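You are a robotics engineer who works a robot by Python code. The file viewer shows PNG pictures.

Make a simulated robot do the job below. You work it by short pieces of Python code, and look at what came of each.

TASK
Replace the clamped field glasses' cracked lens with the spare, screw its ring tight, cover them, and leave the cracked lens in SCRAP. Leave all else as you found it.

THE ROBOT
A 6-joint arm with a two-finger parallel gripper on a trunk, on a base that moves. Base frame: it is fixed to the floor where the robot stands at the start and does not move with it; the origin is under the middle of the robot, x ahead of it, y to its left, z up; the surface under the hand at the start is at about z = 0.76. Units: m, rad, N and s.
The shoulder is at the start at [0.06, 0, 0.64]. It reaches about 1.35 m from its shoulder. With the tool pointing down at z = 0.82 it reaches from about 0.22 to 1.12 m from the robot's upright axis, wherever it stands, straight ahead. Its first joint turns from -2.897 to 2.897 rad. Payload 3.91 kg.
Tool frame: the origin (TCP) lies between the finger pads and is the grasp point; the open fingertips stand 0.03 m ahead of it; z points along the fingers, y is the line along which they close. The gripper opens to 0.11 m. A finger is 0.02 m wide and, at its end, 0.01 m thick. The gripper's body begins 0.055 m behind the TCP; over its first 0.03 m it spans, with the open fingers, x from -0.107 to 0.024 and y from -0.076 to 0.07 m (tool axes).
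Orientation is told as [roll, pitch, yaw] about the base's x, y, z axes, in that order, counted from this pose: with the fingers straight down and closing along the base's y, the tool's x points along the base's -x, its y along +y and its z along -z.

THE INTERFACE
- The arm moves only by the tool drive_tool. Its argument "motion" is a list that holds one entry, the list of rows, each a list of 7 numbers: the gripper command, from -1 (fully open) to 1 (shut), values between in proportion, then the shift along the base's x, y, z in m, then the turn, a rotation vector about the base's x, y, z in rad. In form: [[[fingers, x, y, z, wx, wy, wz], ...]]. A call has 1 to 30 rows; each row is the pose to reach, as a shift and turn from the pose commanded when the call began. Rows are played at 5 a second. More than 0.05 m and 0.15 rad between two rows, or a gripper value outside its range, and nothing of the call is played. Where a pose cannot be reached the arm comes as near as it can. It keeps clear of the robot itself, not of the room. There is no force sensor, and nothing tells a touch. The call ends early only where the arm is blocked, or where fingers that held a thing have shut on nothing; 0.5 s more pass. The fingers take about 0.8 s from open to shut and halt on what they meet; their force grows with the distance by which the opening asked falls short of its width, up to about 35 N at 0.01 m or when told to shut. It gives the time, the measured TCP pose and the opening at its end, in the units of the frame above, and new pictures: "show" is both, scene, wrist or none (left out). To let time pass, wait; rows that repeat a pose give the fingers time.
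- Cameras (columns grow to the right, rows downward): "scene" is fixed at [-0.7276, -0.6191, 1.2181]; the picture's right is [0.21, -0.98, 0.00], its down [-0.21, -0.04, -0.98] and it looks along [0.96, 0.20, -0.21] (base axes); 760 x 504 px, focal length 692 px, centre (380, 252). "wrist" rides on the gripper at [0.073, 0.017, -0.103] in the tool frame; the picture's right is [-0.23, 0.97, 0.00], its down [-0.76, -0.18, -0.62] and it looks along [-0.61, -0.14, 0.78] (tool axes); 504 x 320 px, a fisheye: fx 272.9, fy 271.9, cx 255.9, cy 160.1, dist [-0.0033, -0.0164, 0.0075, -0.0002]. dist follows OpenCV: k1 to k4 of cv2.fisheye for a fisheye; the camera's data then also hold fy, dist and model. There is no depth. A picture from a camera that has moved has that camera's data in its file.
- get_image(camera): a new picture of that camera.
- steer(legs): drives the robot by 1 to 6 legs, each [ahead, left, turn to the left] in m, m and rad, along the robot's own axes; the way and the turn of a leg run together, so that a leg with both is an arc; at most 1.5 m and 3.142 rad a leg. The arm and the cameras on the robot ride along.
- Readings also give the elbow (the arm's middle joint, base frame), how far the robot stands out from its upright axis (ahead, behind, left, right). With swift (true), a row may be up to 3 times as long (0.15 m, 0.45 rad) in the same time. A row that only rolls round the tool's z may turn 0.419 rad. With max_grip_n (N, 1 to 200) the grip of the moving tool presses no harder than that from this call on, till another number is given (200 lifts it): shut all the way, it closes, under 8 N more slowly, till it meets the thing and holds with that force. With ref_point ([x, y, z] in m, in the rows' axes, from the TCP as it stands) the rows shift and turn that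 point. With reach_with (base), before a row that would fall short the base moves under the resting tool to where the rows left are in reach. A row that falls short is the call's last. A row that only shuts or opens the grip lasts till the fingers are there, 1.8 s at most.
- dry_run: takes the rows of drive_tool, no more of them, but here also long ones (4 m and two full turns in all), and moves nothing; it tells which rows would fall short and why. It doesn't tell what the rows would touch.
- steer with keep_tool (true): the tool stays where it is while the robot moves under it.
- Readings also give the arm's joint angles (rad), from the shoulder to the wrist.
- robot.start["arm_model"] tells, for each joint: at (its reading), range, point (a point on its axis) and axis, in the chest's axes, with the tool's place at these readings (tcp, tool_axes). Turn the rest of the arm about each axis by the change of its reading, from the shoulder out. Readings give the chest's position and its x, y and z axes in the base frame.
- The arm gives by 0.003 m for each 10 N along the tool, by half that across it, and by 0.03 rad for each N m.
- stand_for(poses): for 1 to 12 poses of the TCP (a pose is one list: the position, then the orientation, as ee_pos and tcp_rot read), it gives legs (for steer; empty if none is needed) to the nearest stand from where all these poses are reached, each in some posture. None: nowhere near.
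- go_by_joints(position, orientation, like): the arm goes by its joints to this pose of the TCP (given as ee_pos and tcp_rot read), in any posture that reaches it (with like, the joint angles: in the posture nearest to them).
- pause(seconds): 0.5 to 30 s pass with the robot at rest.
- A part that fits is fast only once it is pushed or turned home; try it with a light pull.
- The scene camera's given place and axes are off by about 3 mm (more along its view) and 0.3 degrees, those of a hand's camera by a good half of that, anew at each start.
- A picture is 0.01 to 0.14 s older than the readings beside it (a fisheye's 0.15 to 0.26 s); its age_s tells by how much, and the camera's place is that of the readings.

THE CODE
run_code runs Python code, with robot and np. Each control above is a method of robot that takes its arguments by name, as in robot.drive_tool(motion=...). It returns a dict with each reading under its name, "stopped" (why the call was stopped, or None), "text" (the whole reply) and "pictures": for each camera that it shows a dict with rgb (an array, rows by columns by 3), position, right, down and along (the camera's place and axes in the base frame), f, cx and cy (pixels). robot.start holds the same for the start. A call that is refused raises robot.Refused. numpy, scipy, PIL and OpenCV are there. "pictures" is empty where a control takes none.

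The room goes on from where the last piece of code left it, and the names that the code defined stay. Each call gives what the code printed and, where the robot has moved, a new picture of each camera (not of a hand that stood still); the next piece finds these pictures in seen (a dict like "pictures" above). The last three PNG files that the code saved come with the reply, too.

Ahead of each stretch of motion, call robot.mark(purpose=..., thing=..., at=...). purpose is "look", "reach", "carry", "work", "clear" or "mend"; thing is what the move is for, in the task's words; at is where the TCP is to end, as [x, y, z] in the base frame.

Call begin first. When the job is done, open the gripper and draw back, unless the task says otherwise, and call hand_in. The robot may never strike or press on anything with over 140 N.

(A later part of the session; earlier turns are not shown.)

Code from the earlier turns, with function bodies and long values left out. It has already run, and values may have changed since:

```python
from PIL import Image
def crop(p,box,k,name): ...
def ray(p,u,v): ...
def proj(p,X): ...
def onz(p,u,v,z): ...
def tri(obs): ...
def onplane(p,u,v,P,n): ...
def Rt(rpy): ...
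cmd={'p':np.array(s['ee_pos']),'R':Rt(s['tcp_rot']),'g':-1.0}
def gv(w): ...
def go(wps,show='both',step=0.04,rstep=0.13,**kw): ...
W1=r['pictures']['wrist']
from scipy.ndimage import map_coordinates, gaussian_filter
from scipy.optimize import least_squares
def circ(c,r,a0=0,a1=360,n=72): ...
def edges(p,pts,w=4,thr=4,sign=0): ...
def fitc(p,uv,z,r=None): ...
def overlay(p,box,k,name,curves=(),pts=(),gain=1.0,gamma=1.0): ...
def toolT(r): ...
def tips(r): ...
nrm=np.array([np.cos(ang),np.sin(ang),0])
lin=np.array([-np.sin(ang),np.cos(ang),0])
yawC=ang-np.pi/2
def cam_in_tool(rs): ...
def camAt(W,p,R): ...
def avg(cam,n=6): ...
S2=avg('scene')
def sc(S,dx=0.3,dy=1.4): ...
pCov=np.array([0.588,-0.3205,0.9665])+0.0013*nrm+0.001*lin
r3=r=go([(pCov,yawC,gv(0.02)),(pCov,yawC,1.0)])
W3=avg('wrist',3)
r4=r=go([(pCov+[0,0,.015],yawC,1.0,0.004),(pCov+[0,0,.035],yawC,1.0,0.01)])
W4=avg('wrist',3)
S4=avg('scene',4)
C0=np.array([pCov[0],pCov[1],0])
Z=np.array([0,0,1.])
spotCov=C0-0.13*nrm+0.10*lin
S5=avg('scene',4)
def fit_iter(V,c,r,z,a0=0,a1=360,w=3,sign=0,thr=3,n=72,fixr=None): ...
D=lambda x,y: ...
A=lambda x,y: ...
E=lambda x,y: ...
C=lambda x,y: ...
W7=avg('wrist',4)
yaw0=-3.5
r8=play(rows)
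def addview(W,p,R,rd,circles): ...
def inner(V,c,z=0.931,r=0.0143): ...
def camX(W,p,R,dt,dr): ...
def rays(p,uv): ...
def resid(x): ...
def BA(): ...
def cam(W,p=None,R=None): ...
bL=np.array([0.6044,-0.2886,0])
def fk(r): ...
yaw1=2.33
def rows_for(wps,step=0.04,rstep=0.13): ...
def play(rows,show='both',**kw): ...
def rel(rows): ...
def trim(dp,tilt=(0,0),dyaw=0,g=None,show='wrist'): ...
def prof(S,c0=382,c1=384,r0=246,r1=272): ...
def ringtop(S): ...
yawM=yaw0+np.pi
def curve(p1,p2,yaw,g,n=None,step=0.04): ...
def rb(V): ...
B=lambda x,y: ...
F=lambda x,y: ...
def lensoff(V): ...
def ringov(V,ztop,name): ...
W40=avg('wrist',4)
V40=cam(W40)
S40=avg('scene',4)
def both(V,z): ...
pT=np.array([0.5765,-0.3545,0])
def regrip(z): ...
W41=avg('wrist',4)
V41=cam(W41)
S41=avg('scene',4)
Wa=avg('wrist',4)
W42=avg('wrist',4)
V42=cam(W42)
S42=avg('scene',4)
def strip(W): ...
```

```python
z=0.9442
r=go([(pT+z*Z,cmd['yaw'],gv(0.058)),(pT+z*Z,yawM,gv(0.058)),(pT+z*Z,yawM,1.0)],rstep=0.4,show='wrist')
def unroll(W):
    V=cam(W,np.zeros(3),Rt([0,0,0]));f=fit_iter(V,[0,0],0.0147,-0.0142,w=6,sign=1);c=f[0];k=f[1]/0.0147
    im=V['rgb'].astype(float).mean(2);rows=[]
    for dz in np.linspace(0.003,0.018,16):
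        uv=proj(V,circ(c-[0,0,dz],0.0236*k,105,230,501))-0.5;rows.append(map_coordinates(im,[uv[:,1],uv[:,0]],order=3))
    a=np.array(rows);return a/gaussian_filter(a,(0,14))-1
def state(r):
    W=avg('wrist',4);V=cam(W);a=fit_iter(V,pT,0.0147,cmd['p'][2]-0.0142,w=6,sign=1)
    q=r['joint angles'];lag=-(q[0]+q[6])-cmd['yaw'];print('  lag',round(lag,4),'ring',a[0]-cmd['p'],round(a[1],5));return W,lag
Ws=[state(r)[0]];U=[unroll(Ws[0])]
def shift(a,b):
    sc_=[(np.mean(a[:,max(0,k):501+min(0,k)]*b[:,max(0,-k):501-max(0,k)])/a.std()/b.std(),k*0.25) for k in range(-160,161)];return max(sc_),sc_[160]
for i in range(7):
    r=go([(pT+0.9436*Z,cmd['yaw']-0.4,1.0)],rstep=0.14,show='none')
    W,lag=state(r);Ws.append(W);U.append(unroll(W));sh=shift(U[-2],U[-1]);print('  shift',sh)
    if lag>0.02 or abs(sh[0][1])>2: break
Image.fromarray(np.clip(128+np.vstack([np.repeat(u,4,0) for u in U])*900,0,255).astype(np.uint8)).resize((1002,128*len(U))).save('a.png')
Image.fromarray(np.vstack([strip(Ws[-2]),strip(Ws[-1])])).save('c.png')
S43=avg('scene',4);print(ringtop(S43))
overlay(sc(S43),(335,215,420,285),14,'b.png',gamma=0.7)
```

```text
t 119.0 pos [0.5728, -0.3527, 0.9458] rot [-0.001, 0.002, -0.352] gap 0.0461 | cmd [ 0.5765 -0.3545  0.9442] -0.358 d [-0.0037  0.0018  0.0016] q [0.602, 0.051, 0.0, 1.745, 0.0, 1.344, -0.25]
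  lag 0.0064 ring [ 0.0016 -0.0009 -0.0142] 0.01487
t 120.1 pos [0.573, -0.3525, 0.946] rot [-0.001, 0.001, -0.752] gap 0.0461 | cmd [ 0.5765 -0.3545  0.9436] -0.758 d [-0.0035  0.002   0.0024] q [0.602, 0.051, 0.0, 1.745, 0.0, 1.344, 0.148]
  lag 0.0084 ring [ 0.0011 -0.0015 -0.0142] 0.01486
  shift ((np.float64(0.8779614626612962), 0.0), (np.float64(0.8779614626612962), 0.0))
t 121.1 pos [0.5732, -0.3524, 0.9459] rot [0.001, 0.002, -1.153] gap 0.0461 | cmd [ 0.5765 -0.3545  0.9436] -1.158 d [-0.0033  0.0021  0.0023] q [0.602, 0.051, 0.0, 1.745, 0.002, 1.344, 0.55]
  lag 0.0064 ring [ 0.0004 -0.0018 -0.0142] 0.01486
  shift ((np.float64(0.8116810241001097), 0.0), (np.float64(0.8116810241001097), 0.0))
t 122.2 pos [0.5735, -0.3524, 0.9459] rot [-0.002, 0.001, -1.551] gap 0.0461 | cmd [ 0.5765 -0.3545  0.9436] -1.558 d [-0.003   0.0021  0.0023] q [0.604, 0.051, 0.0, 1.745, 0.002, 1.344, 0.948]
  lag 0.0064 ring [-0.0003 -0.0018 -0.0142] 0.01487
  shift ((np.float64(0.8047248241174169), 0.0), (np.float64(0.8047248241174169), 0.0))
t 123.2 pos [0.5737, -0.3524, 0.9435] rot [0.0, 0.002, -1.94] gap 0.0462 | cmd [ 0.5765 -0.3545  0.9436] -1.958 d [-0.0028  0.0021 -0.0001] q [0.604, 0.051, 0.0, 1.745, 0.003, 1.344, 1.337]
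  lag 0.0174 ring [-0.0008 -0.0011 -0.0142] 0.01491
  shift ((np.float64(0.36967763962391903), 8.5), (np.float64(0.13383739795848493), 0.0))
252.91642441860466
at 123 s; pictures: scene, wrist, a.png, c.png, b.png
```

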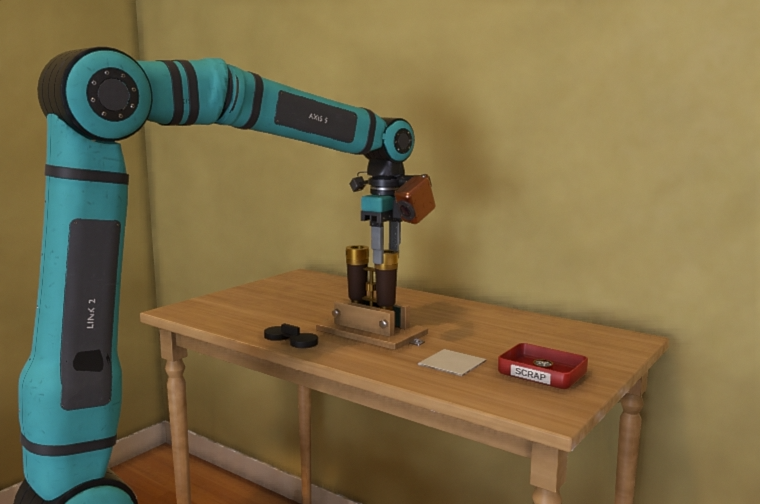

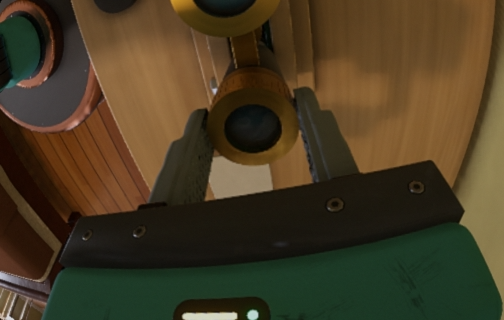

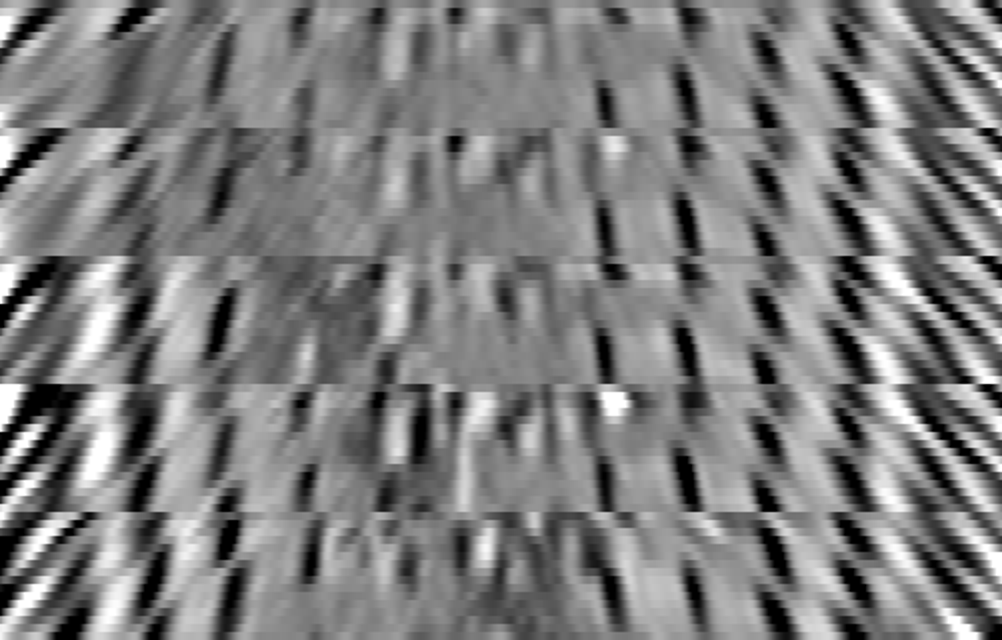

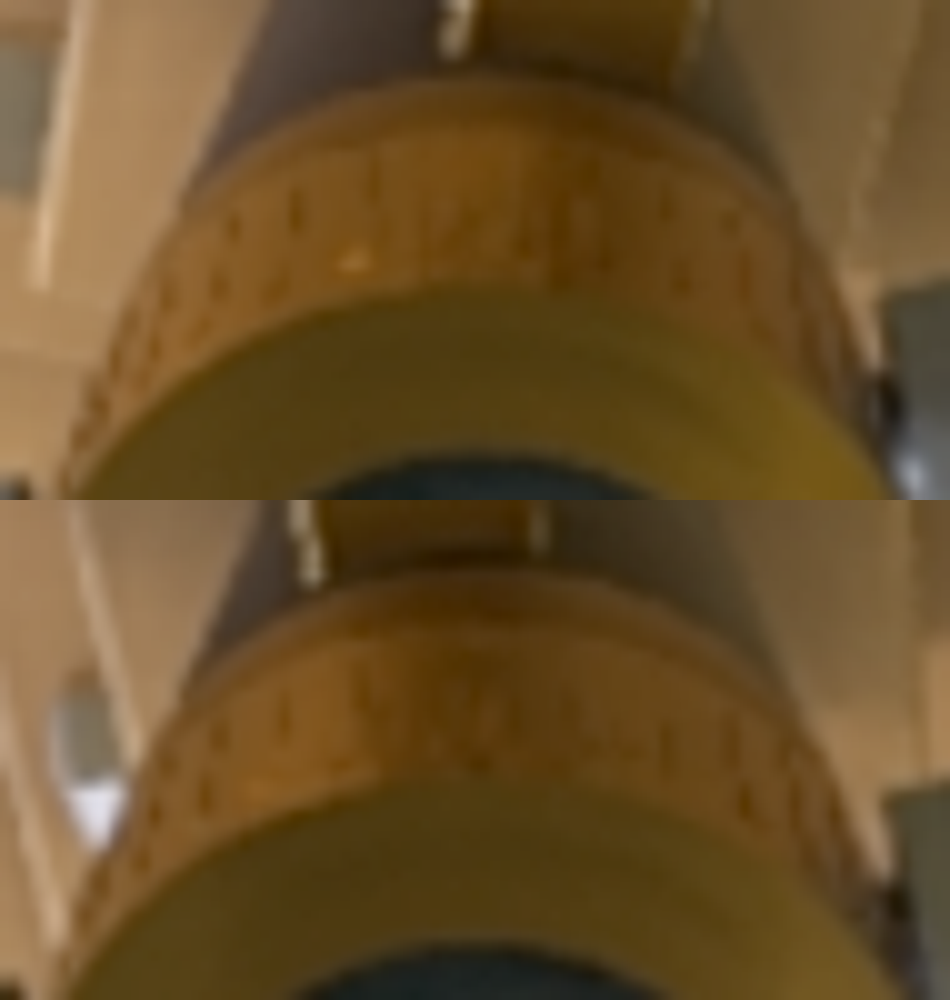

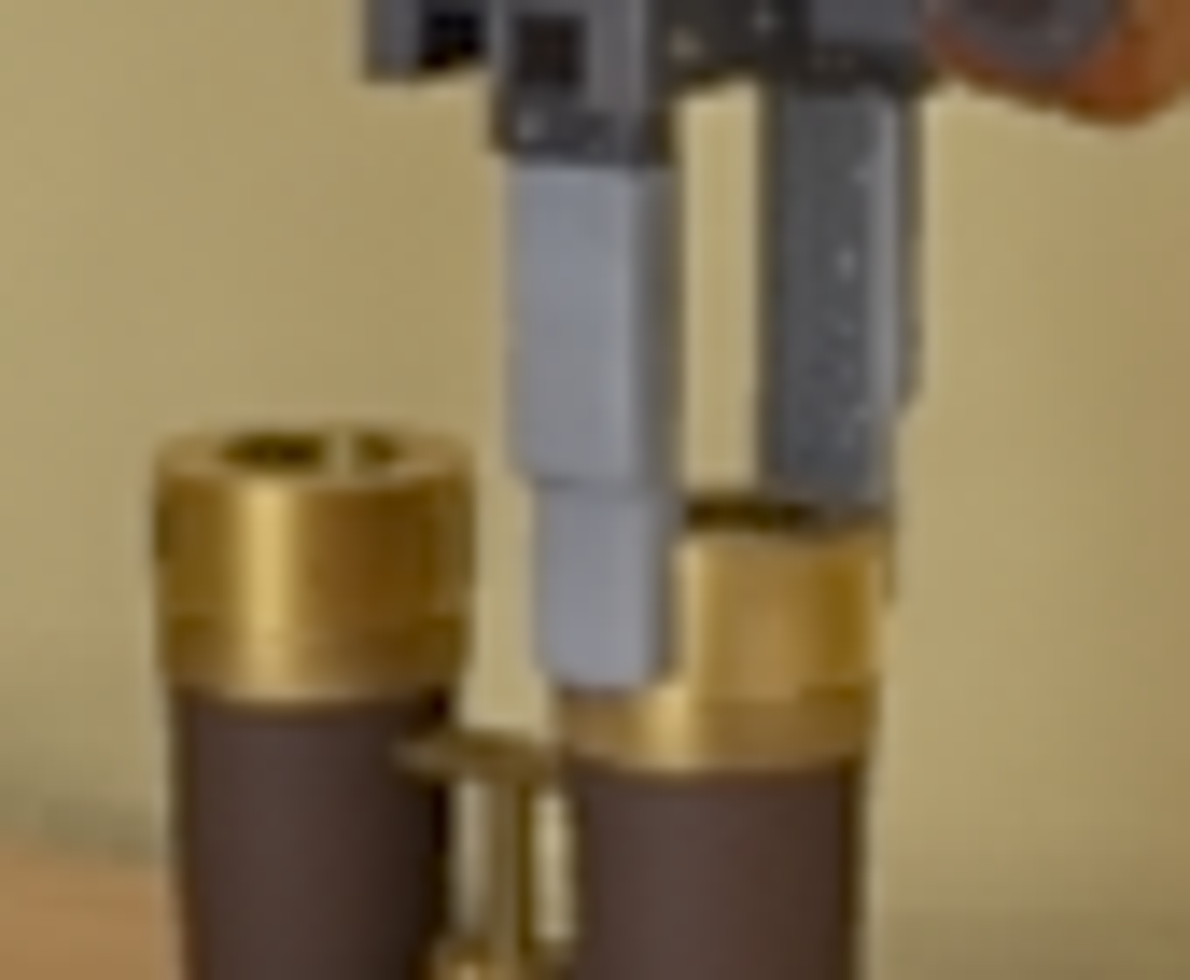

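```python
r=go([(pT+0.9436*Z,cmd['yaw']-0.26,1.0)],rstep=0.1,show='none')
W,lag=state(r);Ws.append(W);U.append(unroll(W));print(shift(U[-2],U[-1]))
def corr(a,b): return [(k*0.25,round(np.mean(a[:,60+k:380+k]*b[:,60:380])/a[:,60+k:380+k].std()/b[:,60:380].std(),2)) for k in range(-20,110)]
for a,b in((U[-3],U[-2]),(U[-2],U[-1])):
    c=corr(a,b);print([(c[i][0],float(c[i][1])) for i in range(1,len(c)-1) if c[i][1]>=c[i-1][1] and c[i][1]>=c[i+1][1] and c[i][1]>0.1])
Image.fromarray(np.clip(128+np.vstack([np.repeat(u,4,0) for u in U[-3:]])*900,0,255).astype(np.uint8)).resize((1002,128*3)).save('a.png')
Image.fromarray(np.vstack([strip(Ws[-2]),strip(Ws[-1])])).save('c.png')
```

```text
t 124.2 pos [0.574, -0.352, 0.9435] rot [-0.002, -0.001, -2.192] gap 0.0454 | cmd [ 0.5765 -0.3545  0.9436] -2.218 d [-0.0025  0.0025 -0.0001] q [0.602, 0.051, 0.0, 1.745, 0.0, 1.344, 1.592]
  lag 0.0244 ring [-0.0013 -0.0012 -0.0142] 0.01491
((np.float64(0.41559385013011807), -5.25), (np.float64(-0.28957288192375324), 0.0))
[(-1.5, 0.39), (-1.25, 0.39), (8.75, 0.35), (9.0, 0.35), (17.75, 0.17), (18.0, 0.17), (18.25, 0.17)]
[(5.0, 0.35), (14.0, 0.2), (14.25, 0.2)]
at 124 s; pictures: scene, wrist, a.png, c.png
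```

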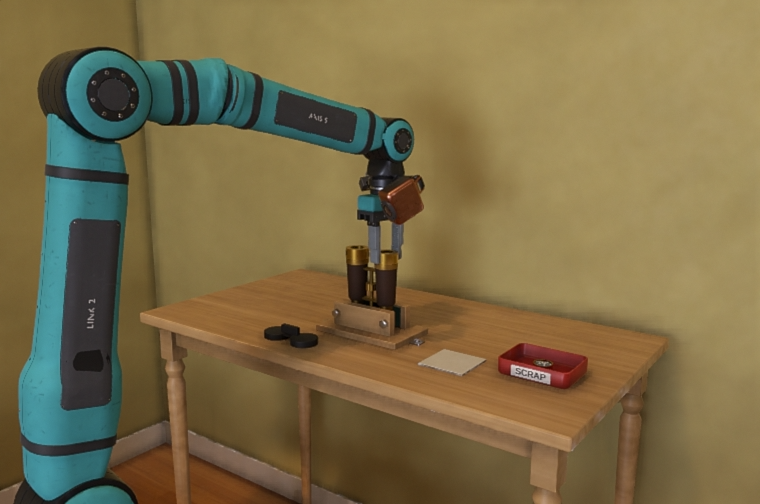

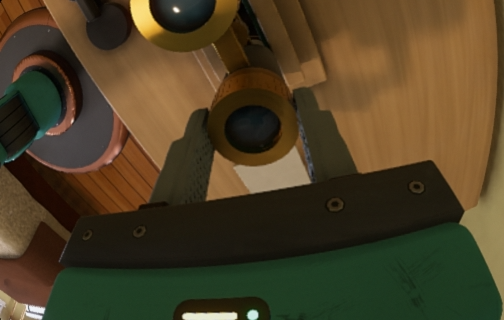

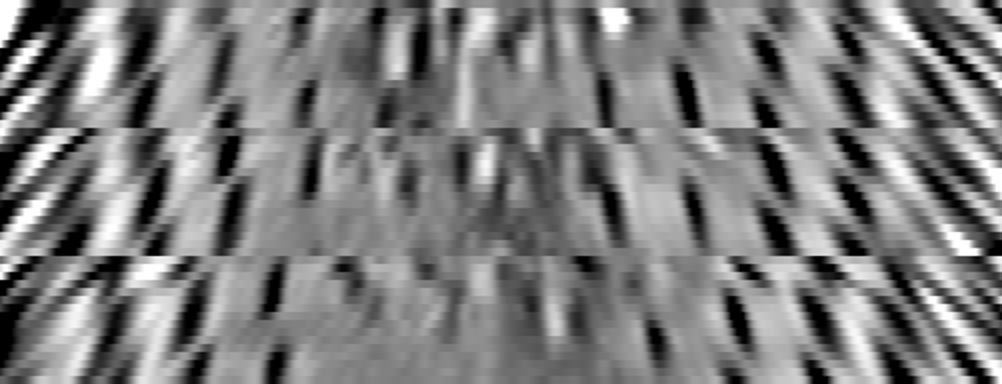

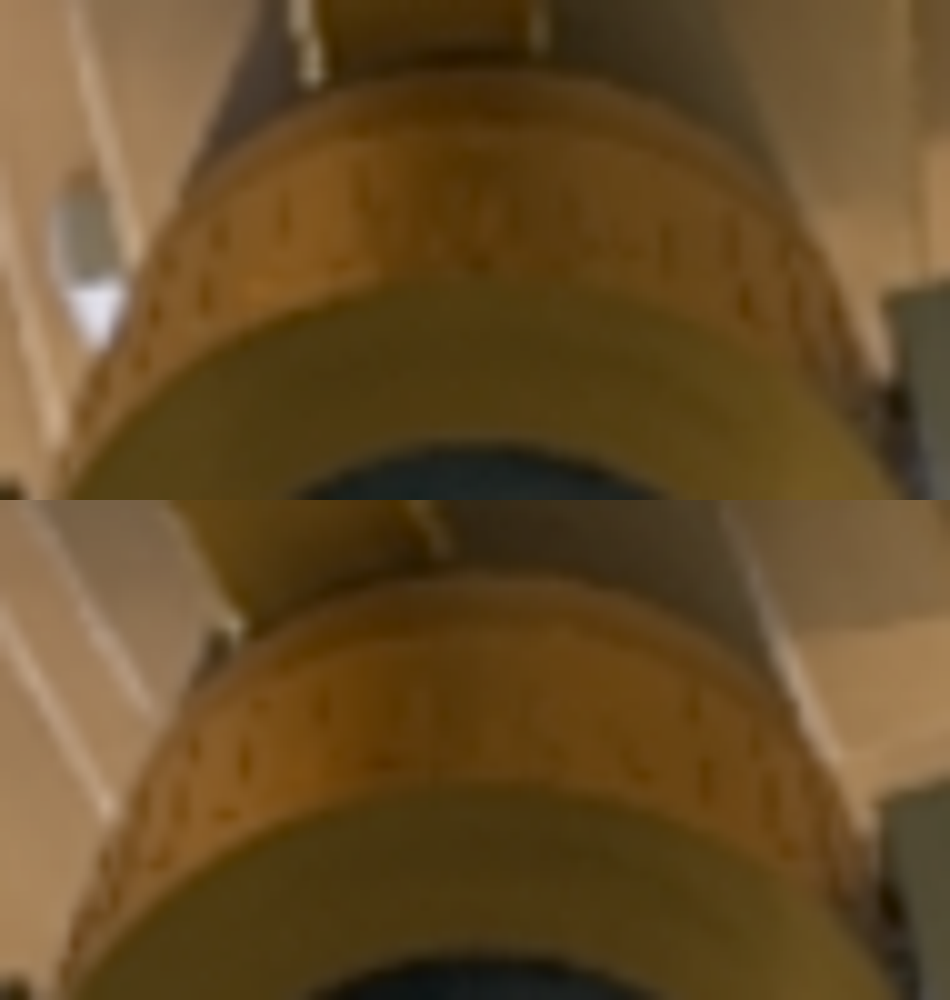

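```python
robot.mark(purpose='clear',thing='ring',at=list(pT+0.985*Z))
r44=r=go([(cmd['p'],cmd['yaw'],gv(0.06)),(pT+0.985*Z,yawC-0.06,gv(0.06),0.021)])
W44=avg('wrist',4);V44=cam(W44);S44=avg('scene',6);print(ringtop(S44),ringtop(S4),ringtop(S5))
print(fit_iter(V44,pT,0.0147,0.93,w=6,sign=1)[:3])
overlay(V44,(170,0,340,150),7,'c.png',gamma=0.7)
a=np.hstack([S5['rgb'][238:280,338:406],S44['rgb'][238:280,338:406]]);Image.fromarray((255*(a/255)**0.7).astype(np.uint8)).resize((1360,420),Image.BICUBIC).save('b.png')
robot.mark(purpose='reach',thing='cover of the field glasses',at=list(spotCov+0.8035*Z))
r45=r=go(curve(spotCov+1.02*Z,spotCov+0.85*Z,yawC,gv(0.04)))
W45=avg('wrist',4);V45=cam(W45)
def covfit(V,c,z,far=True):
    a=fit_iter(V,c+0.036*lin,0.027,z,w=6,sign=1);b=fit_iter(V,c-0.036*lin,0.027,z,-215,-15,w=6,sign=1) if far else None
    print('capL',a[:3],'capR',b[:3] if far else '')
    if far: d=a[0]-b[0];print('centre',(a[0]+b[0])/2,'ang',np.degrees(np.arctan2(d[0],d[1])),'sp',np.linalg.norm(d))
    return a,b
a,b=covfit(V45,spotCov,0.770)
covfit(cam(r8['pictures']['wrist'],spotCov+0.85*Z,Rt([0,0,yawC])),spotCov,0.770)
covfit(cam(W1,np.array([0.590,-0.316,1.015]),Rt([0,0,-1.9914])),C0,0.933)
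overlay(V45,(170,0,340,190),5,'a.png',[circ(a[0],a[1]),circ(b[0],b[1])],gamma=0.7);print(spotCov,C0)
```

```text
t 125.5 pos [0.5725, -0.3546, 0.9852] rot [-0.006, 0.001, -2.048] gap 0.0595 | cmd [ 0.5765 -0.3545  0.985 ] -2.053 d [-0.004  -0.0001  0.0002] q [0.604, 0.045, 0.0, 1.677, 0.0, 1.422, 1.445]
252.92753482972137 252.9858278344331 252.83042914746542
(array([ 0.5751, -0.356 ,  0.93  ]), np.float64(0.015253420976105459), np.float64(5.582437667879872e-05))
t 128.3 pos [0.5091, -0.174, 0.8515] rot [-0.008, -0.001, -1.987] gap 0.0398 | cmd [ 0.512  -0.1756  0.85  ] -1.993 d [-0.0029  0.0016  0.0015] q [0.37, -0.141, 0.0, 2.122, 0.0, 1.166, 1.618]
capL (array([ 0.5269, -0.1438,  0.77  ]), np.float64(0.02743147314729905), np.float64(9.004821919830243e-05)) capR (array([ 0.4969, -0.2092,  0.77  ]), np.float64(0.027674014191700468), np.float64(8.988398504813401e-05))
centre [ 0.5119 -0.1765  0.77  ] ang 24.61947476461817 sp 0.07196825260962329
capL (array([ 0.5261, -0.1413,  0.77  ]), np.float64(0.027558890600286358), np.float64(7.7528296651877e-05)) capR (array([ 0.4963, -0.2076,  0.77  ]), np.float64(0.027337947671819605), np.float64(7.955881308893166e-05))
centre [ 0.5112 -0.1744  0.77  ] ang 24.230537720506167 sp 0.0726850137054893
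capL (array([ 0.6037, -0.288 ,  0.933 ]), np.float64(0.027427484029523323), np.float64(6.699850479452776e-05)) capR (array([ 0.5737, -0.3543,  0.933 ]), np.float64(0.027247250597932714), np.float64(8.707258637345901e-05))
centre [ 0.5887 -0.3211  0.933 ] ang 24.306632199281655 sp 0.07268528120881224
[ 0.512  -0.1756  0.    ] [ 0.5896 -0.3201  0.    ]
at 128 s; pictures: scene, wrist, c.png, b.png, a.png
```

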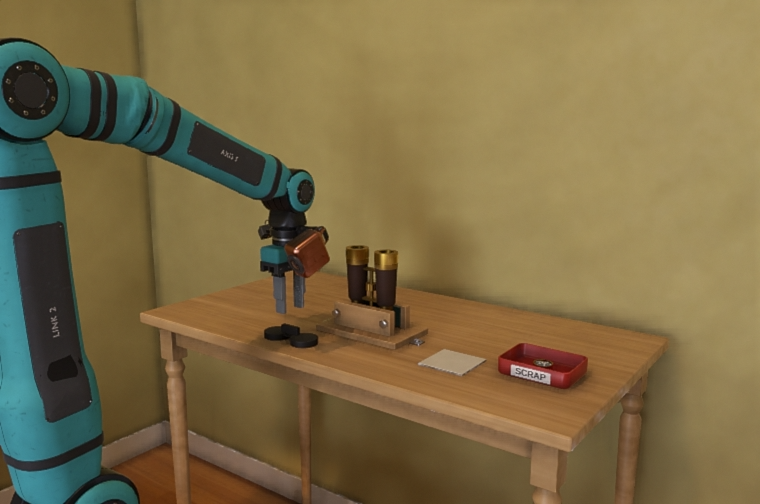

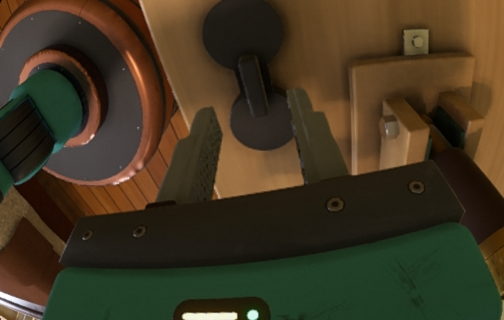

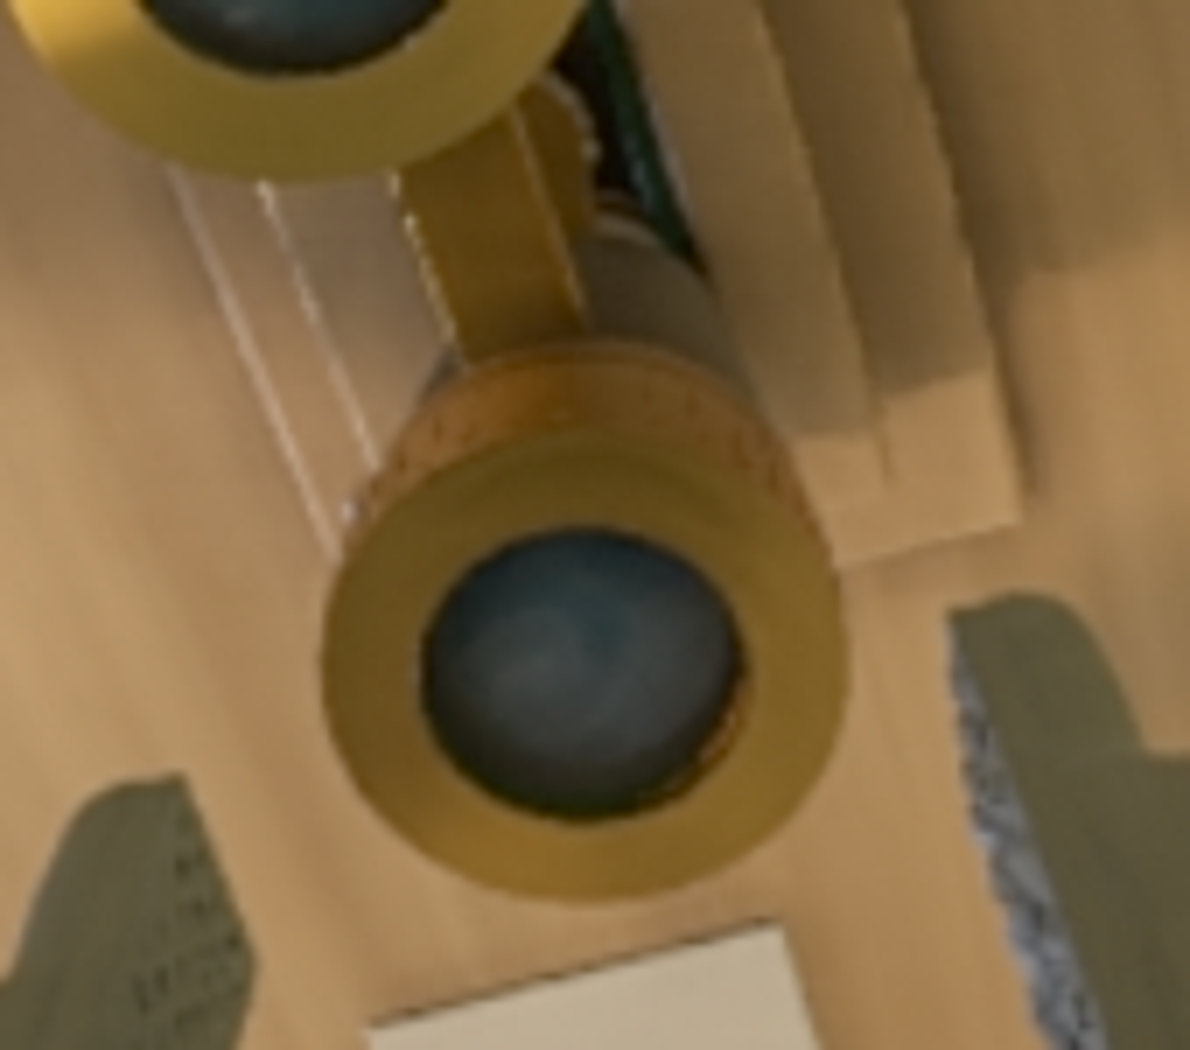

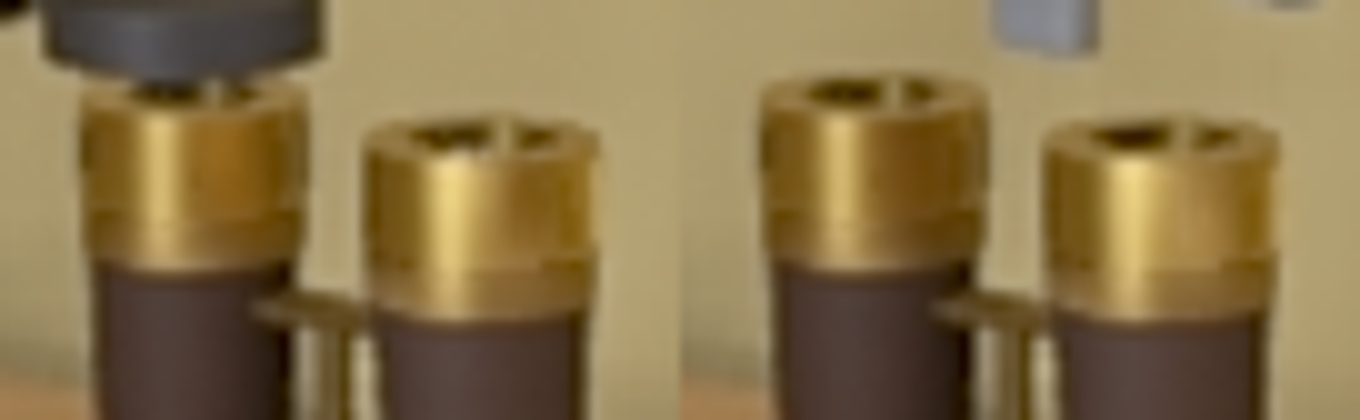

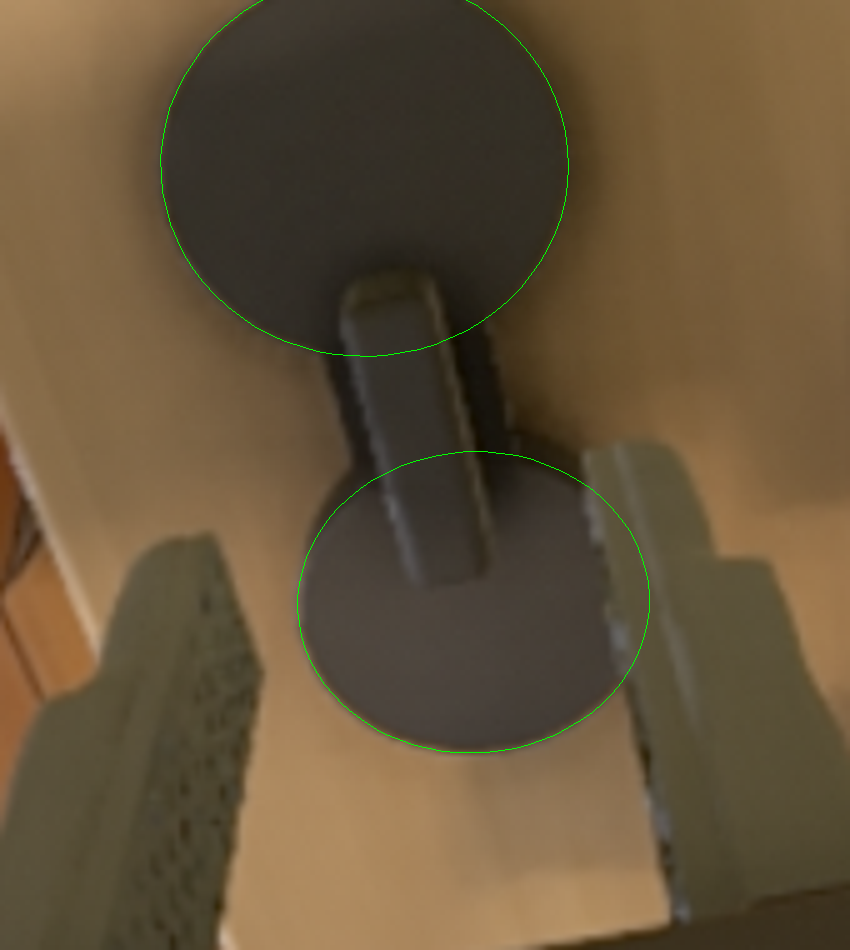

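```python
yawD=yawC-0.007
pc=np.array([0.5123,-0.1763,0])
r46=r=go([(pc+0.822*Z,yawD,gv(0.034),0.015),(pc+0.8033*Z,yawD,gv(0.028),0.01),(pc+0.8033*Z,yawD,1.0)])
W46=avg('wrist',4)
def inhand(W):
    V=cam(W,np.zeros(3),Rt([0,0,yawC]));a=fit_iter(V,0.036*lin,0.027,-0.0335,w=6,sign=1);print('in hand: nrm',round(a[0]@nrm,5),'lin',round(a[0]@lin,5),'r',round(a[1],5))
for W in (W3,W4,W7,W46): inhand(W)
overlay(W46,(130,0,390,230),4,'a.png',gamma=0.6)
```

```text
t 130.2 pos [0.5104, -0.1747, 0.805] rot [-0.005, 0.002, -1.997] gap 0.0107 | cmd [ 0.5123 -0.1763  0.8033] -2.0 d [-0.0019  0.0016  0.0017] q [0.372, -0.112, 0.0, 2.185, 0.002, 1.073, 1.625]
in hand: nrm -0.00013 lin 0.03652 r 0.02744
in hand: nrm -0.00012 lin 0.03647 r 0.02745
in hand: nrm -9e-05 lin 0.03649 r 0.02749
in hand: nrm -0.0 lin 0.0372 r 0.02736
at 130 s; pictures: scene, wrist, a.png
```

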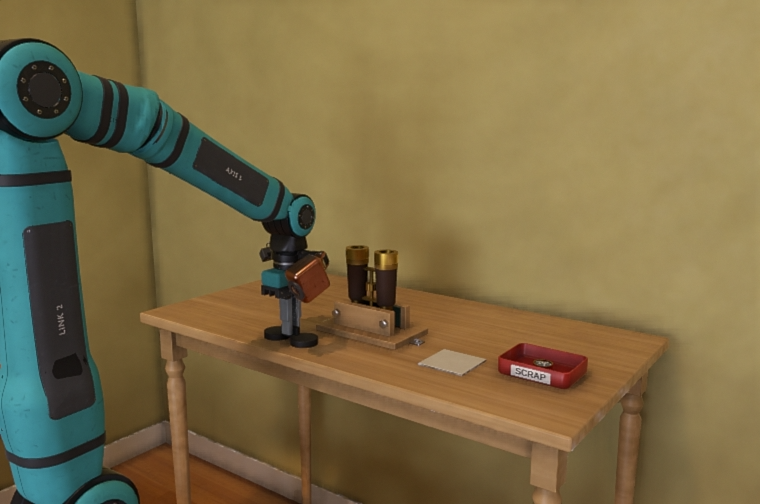

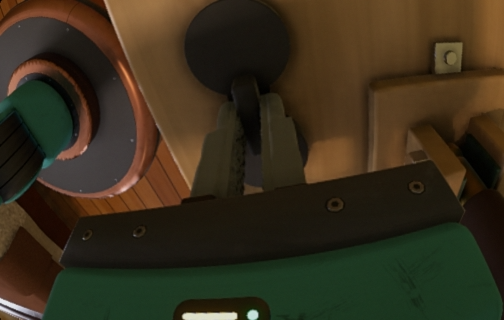

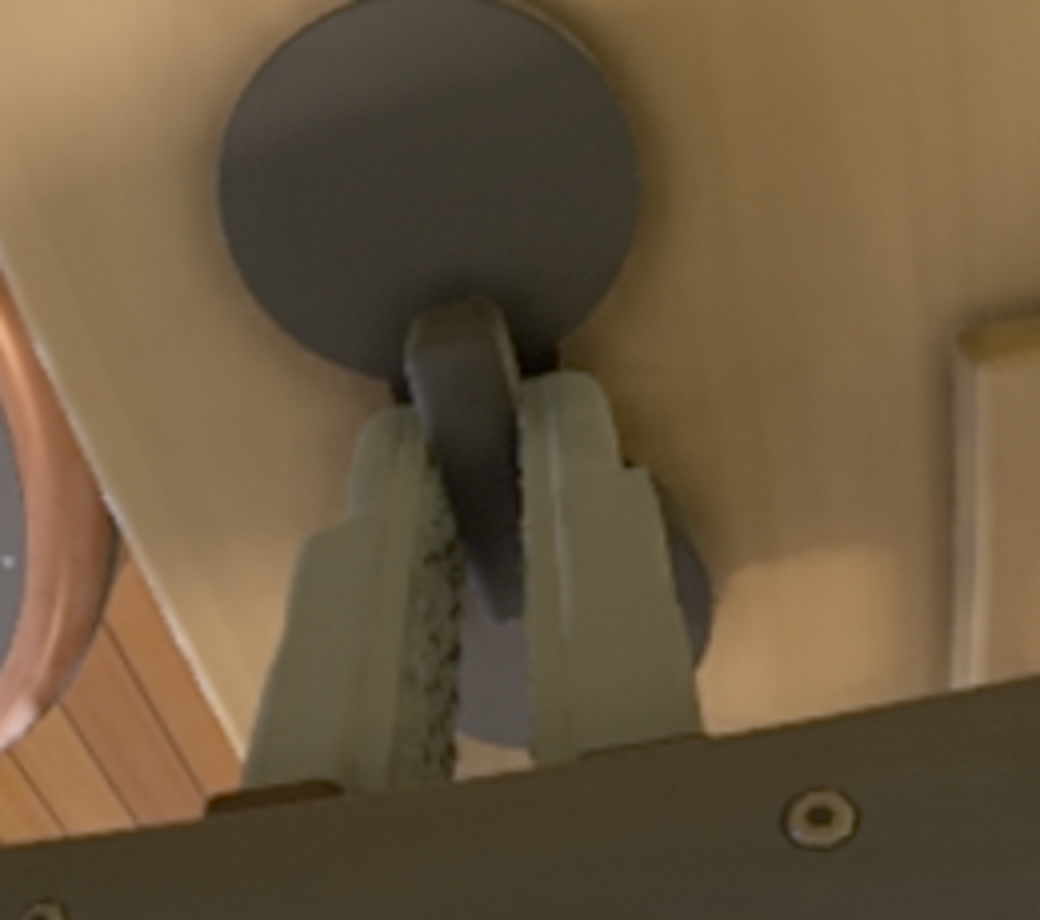

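```python
pK=np.array([0.5902,-0.3213,0])
robot.mark(purpose='carry',thing='cover of the field glasses',at=list(pK+0.9665*Z))
r47=r=go(curve(pc+1.04*Z,pK+1.012*Z,yawD,1.0)+[(pK+1.0015*Z,yawD,1.0,0.012)])
W47=avg('wrist',5);S47=avg('scene',5);inhand(W47)
def reg(a,b,box):
    x0,y0,x1,y1=box;A_=a['rgb'].astype(np.float32).mean(2);B_=b['rgb'].astype(np.float32).mean(2)
    yy,xx=np.mgrid[y0:y1,x0:x1];t=A_[y0:y1,x0:x1]
    def f(d):
        w=map_coordinates(B_,[yy+d[1],xx+d[0]],order=3);return ((w-w.mean())/w.std()-(t-t.mean())/t.std()).ravel()
    best=min(((np.sum(f((i,j))**2),i,j) for i in range(-4,5,2) for j in range(-4,5,2)))
    o=least_squares(f,[best[1]+.1,best[2]+.1],diff_step=None);return o.x.round(2),round(np.sqrt(np.mean(o.fun**2)),2)
print('scene',reg(S4,S47,(340,224,403,243)))
for bx in [(196,0,210,10),(300,88,322,102),(276,82,298,97)]: print(bx,reg(W4,W47,bx))
a=np.hstack([W4['rgb'][0:200,180:330],W47['rgb'][0:200,180:330]]);Image.fromarray((255*(a/255)**0.6).astype(np.uint8)).resize((1500,1000),Image.BICUBIC).save('a.png')
a=np.hstack([S4['rgb'][215:280,338:406],S47['rgb'][215:280,338:406]]);Image.fromarray((255*(a/255)**0.7).astype(np.uint8)).resize((1360,650),Image.BICUBIC).save('b.png')
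print(r4['ee_pos'],r4['joint angles'],r3['ee_pos'])
```

```text
t 132.8 pos [0.5879, -0.3193, 1.0019] rot [-0.005, 0.003, -1.999] gap 0.0107 | cmd [ 0.5902 -0.3213  1.0015] -2.0 d [-0.0023  0.002   0.0004] q [0.548, 0.031, 0.0, 1.663, 0.003, 1.45, 1.45]
in hand: nrm -1e-05 lin 0.03721 r 0.02734
scene (array([0.02, 0.16]), np.float32(0.13))
(196, 0, 210, 10) (array([ 1. , -1.6]), np.float32(0.63))
(300, 88, 322, 102) (array([ 1.25, -0.32]), np.float32(0.18))
(276, 82, 298, 97) (array([ 1.17, -1.46]), np.float32(0.12))
[0.5881, -0.3189, 1.0017] [0.543, 0.031, 0.0, 1.663, -0.005, 1.447, 1.456] [0.5872, -0.3204, 0.9686]
at 133 s; pictures: scene, wrist, a.png, b.png
```

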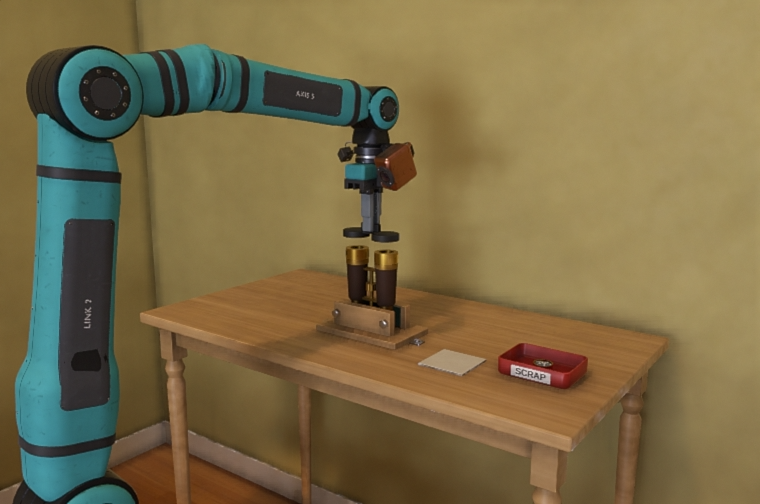

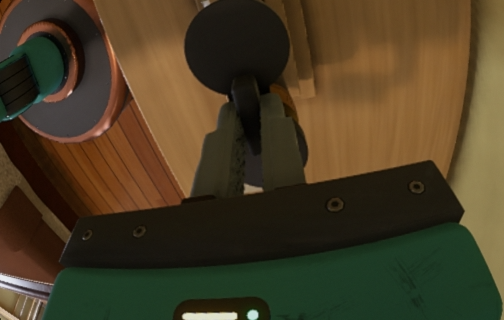

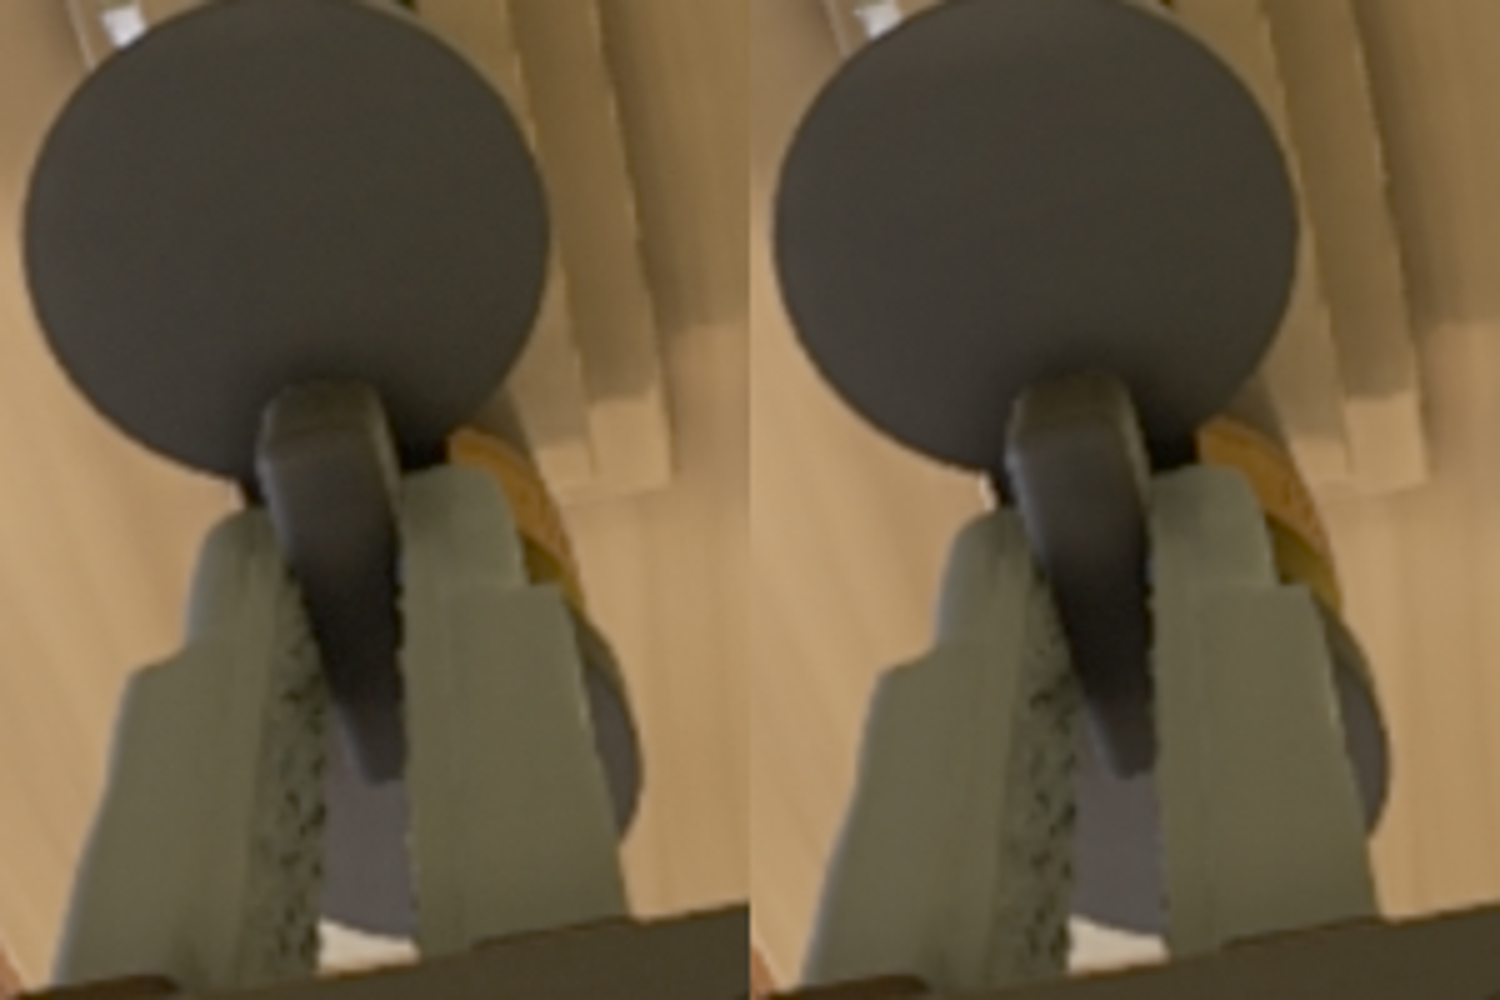

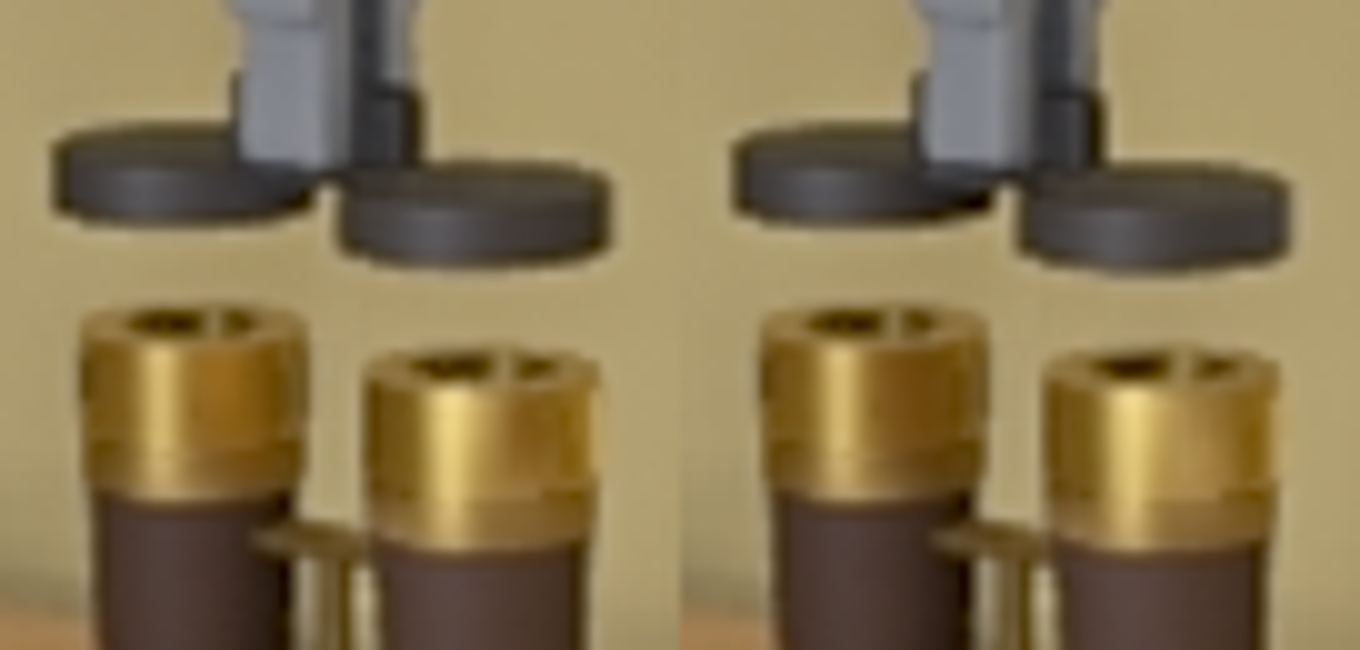

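```python
pK=pK+0.0006*nrm-0.0013*lin
r48=r=go([(pK+0.979*Z,yawD,1.0,0.008)])
W48=avg('wrist',5);S48=avg('scene',5)
def xedges(S,r0,r1):
    p=S['rgb'][r0:r1].astype(float).mean(2).mean(0);o=[]
    for a,b in((339,350),(394,405)):
        q=p[a:b];q=(q-q.min())/(q.max()-q.min());i=np.where((q[:-1]-.5)*(q[1:]-.5)<=0)[0]
        o.append([round(a+j+(.5-q[j])/(q[j+1]-q[j]),2) for j in i])
    return o
print('seated',xedges(S2,248,251)[0],xedges(S2,252,256)[1]);print('now',xedges(S48,242,245)[0],xedges(S48,246,250)[1])
V3n=cam(W3,pCov,Rt([0,0,yawC]));V48=cam(W48,pCov+[0,0,0.0125],Rt([0,0,yawC]))
cv=[circ(C0-0.036*lin+0.899*Z,0.023),onz(V3n,130+757/4,432/4,0.82)[None],onz(V3n,130+265/4,30/4,0.80)[None]]
overlay(V3n,(180,0,330,190),5,'a.png',cv,gamma=0.6);overlay(V48,(180,0,330,190),5,'c.png',cv,gamma=0.6)
overlay(sc(S48),(335,215,410,280),14,'b.png',gamma=0.6)
```

```text
t 133.8 pos [0.5892, -0.321, 0.9805] rot [-0.005, 0.003, -1.999] gap 0.0107 | cmd [ 0.5902 -0.3227  0.979 ] -2.0 d [-0.001   0.0017  0.0015] q [0.548, 0.037, 0.0, 1.696, 0.003, 1.41, 1.449]
seated [np.float64(343.68)] [np.float64(399.29)]
now [np.float64(343.69)] [np.float64(399.28)]
at 134 s; pictures: scene, wrist, a.png, c.png, b.png
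```

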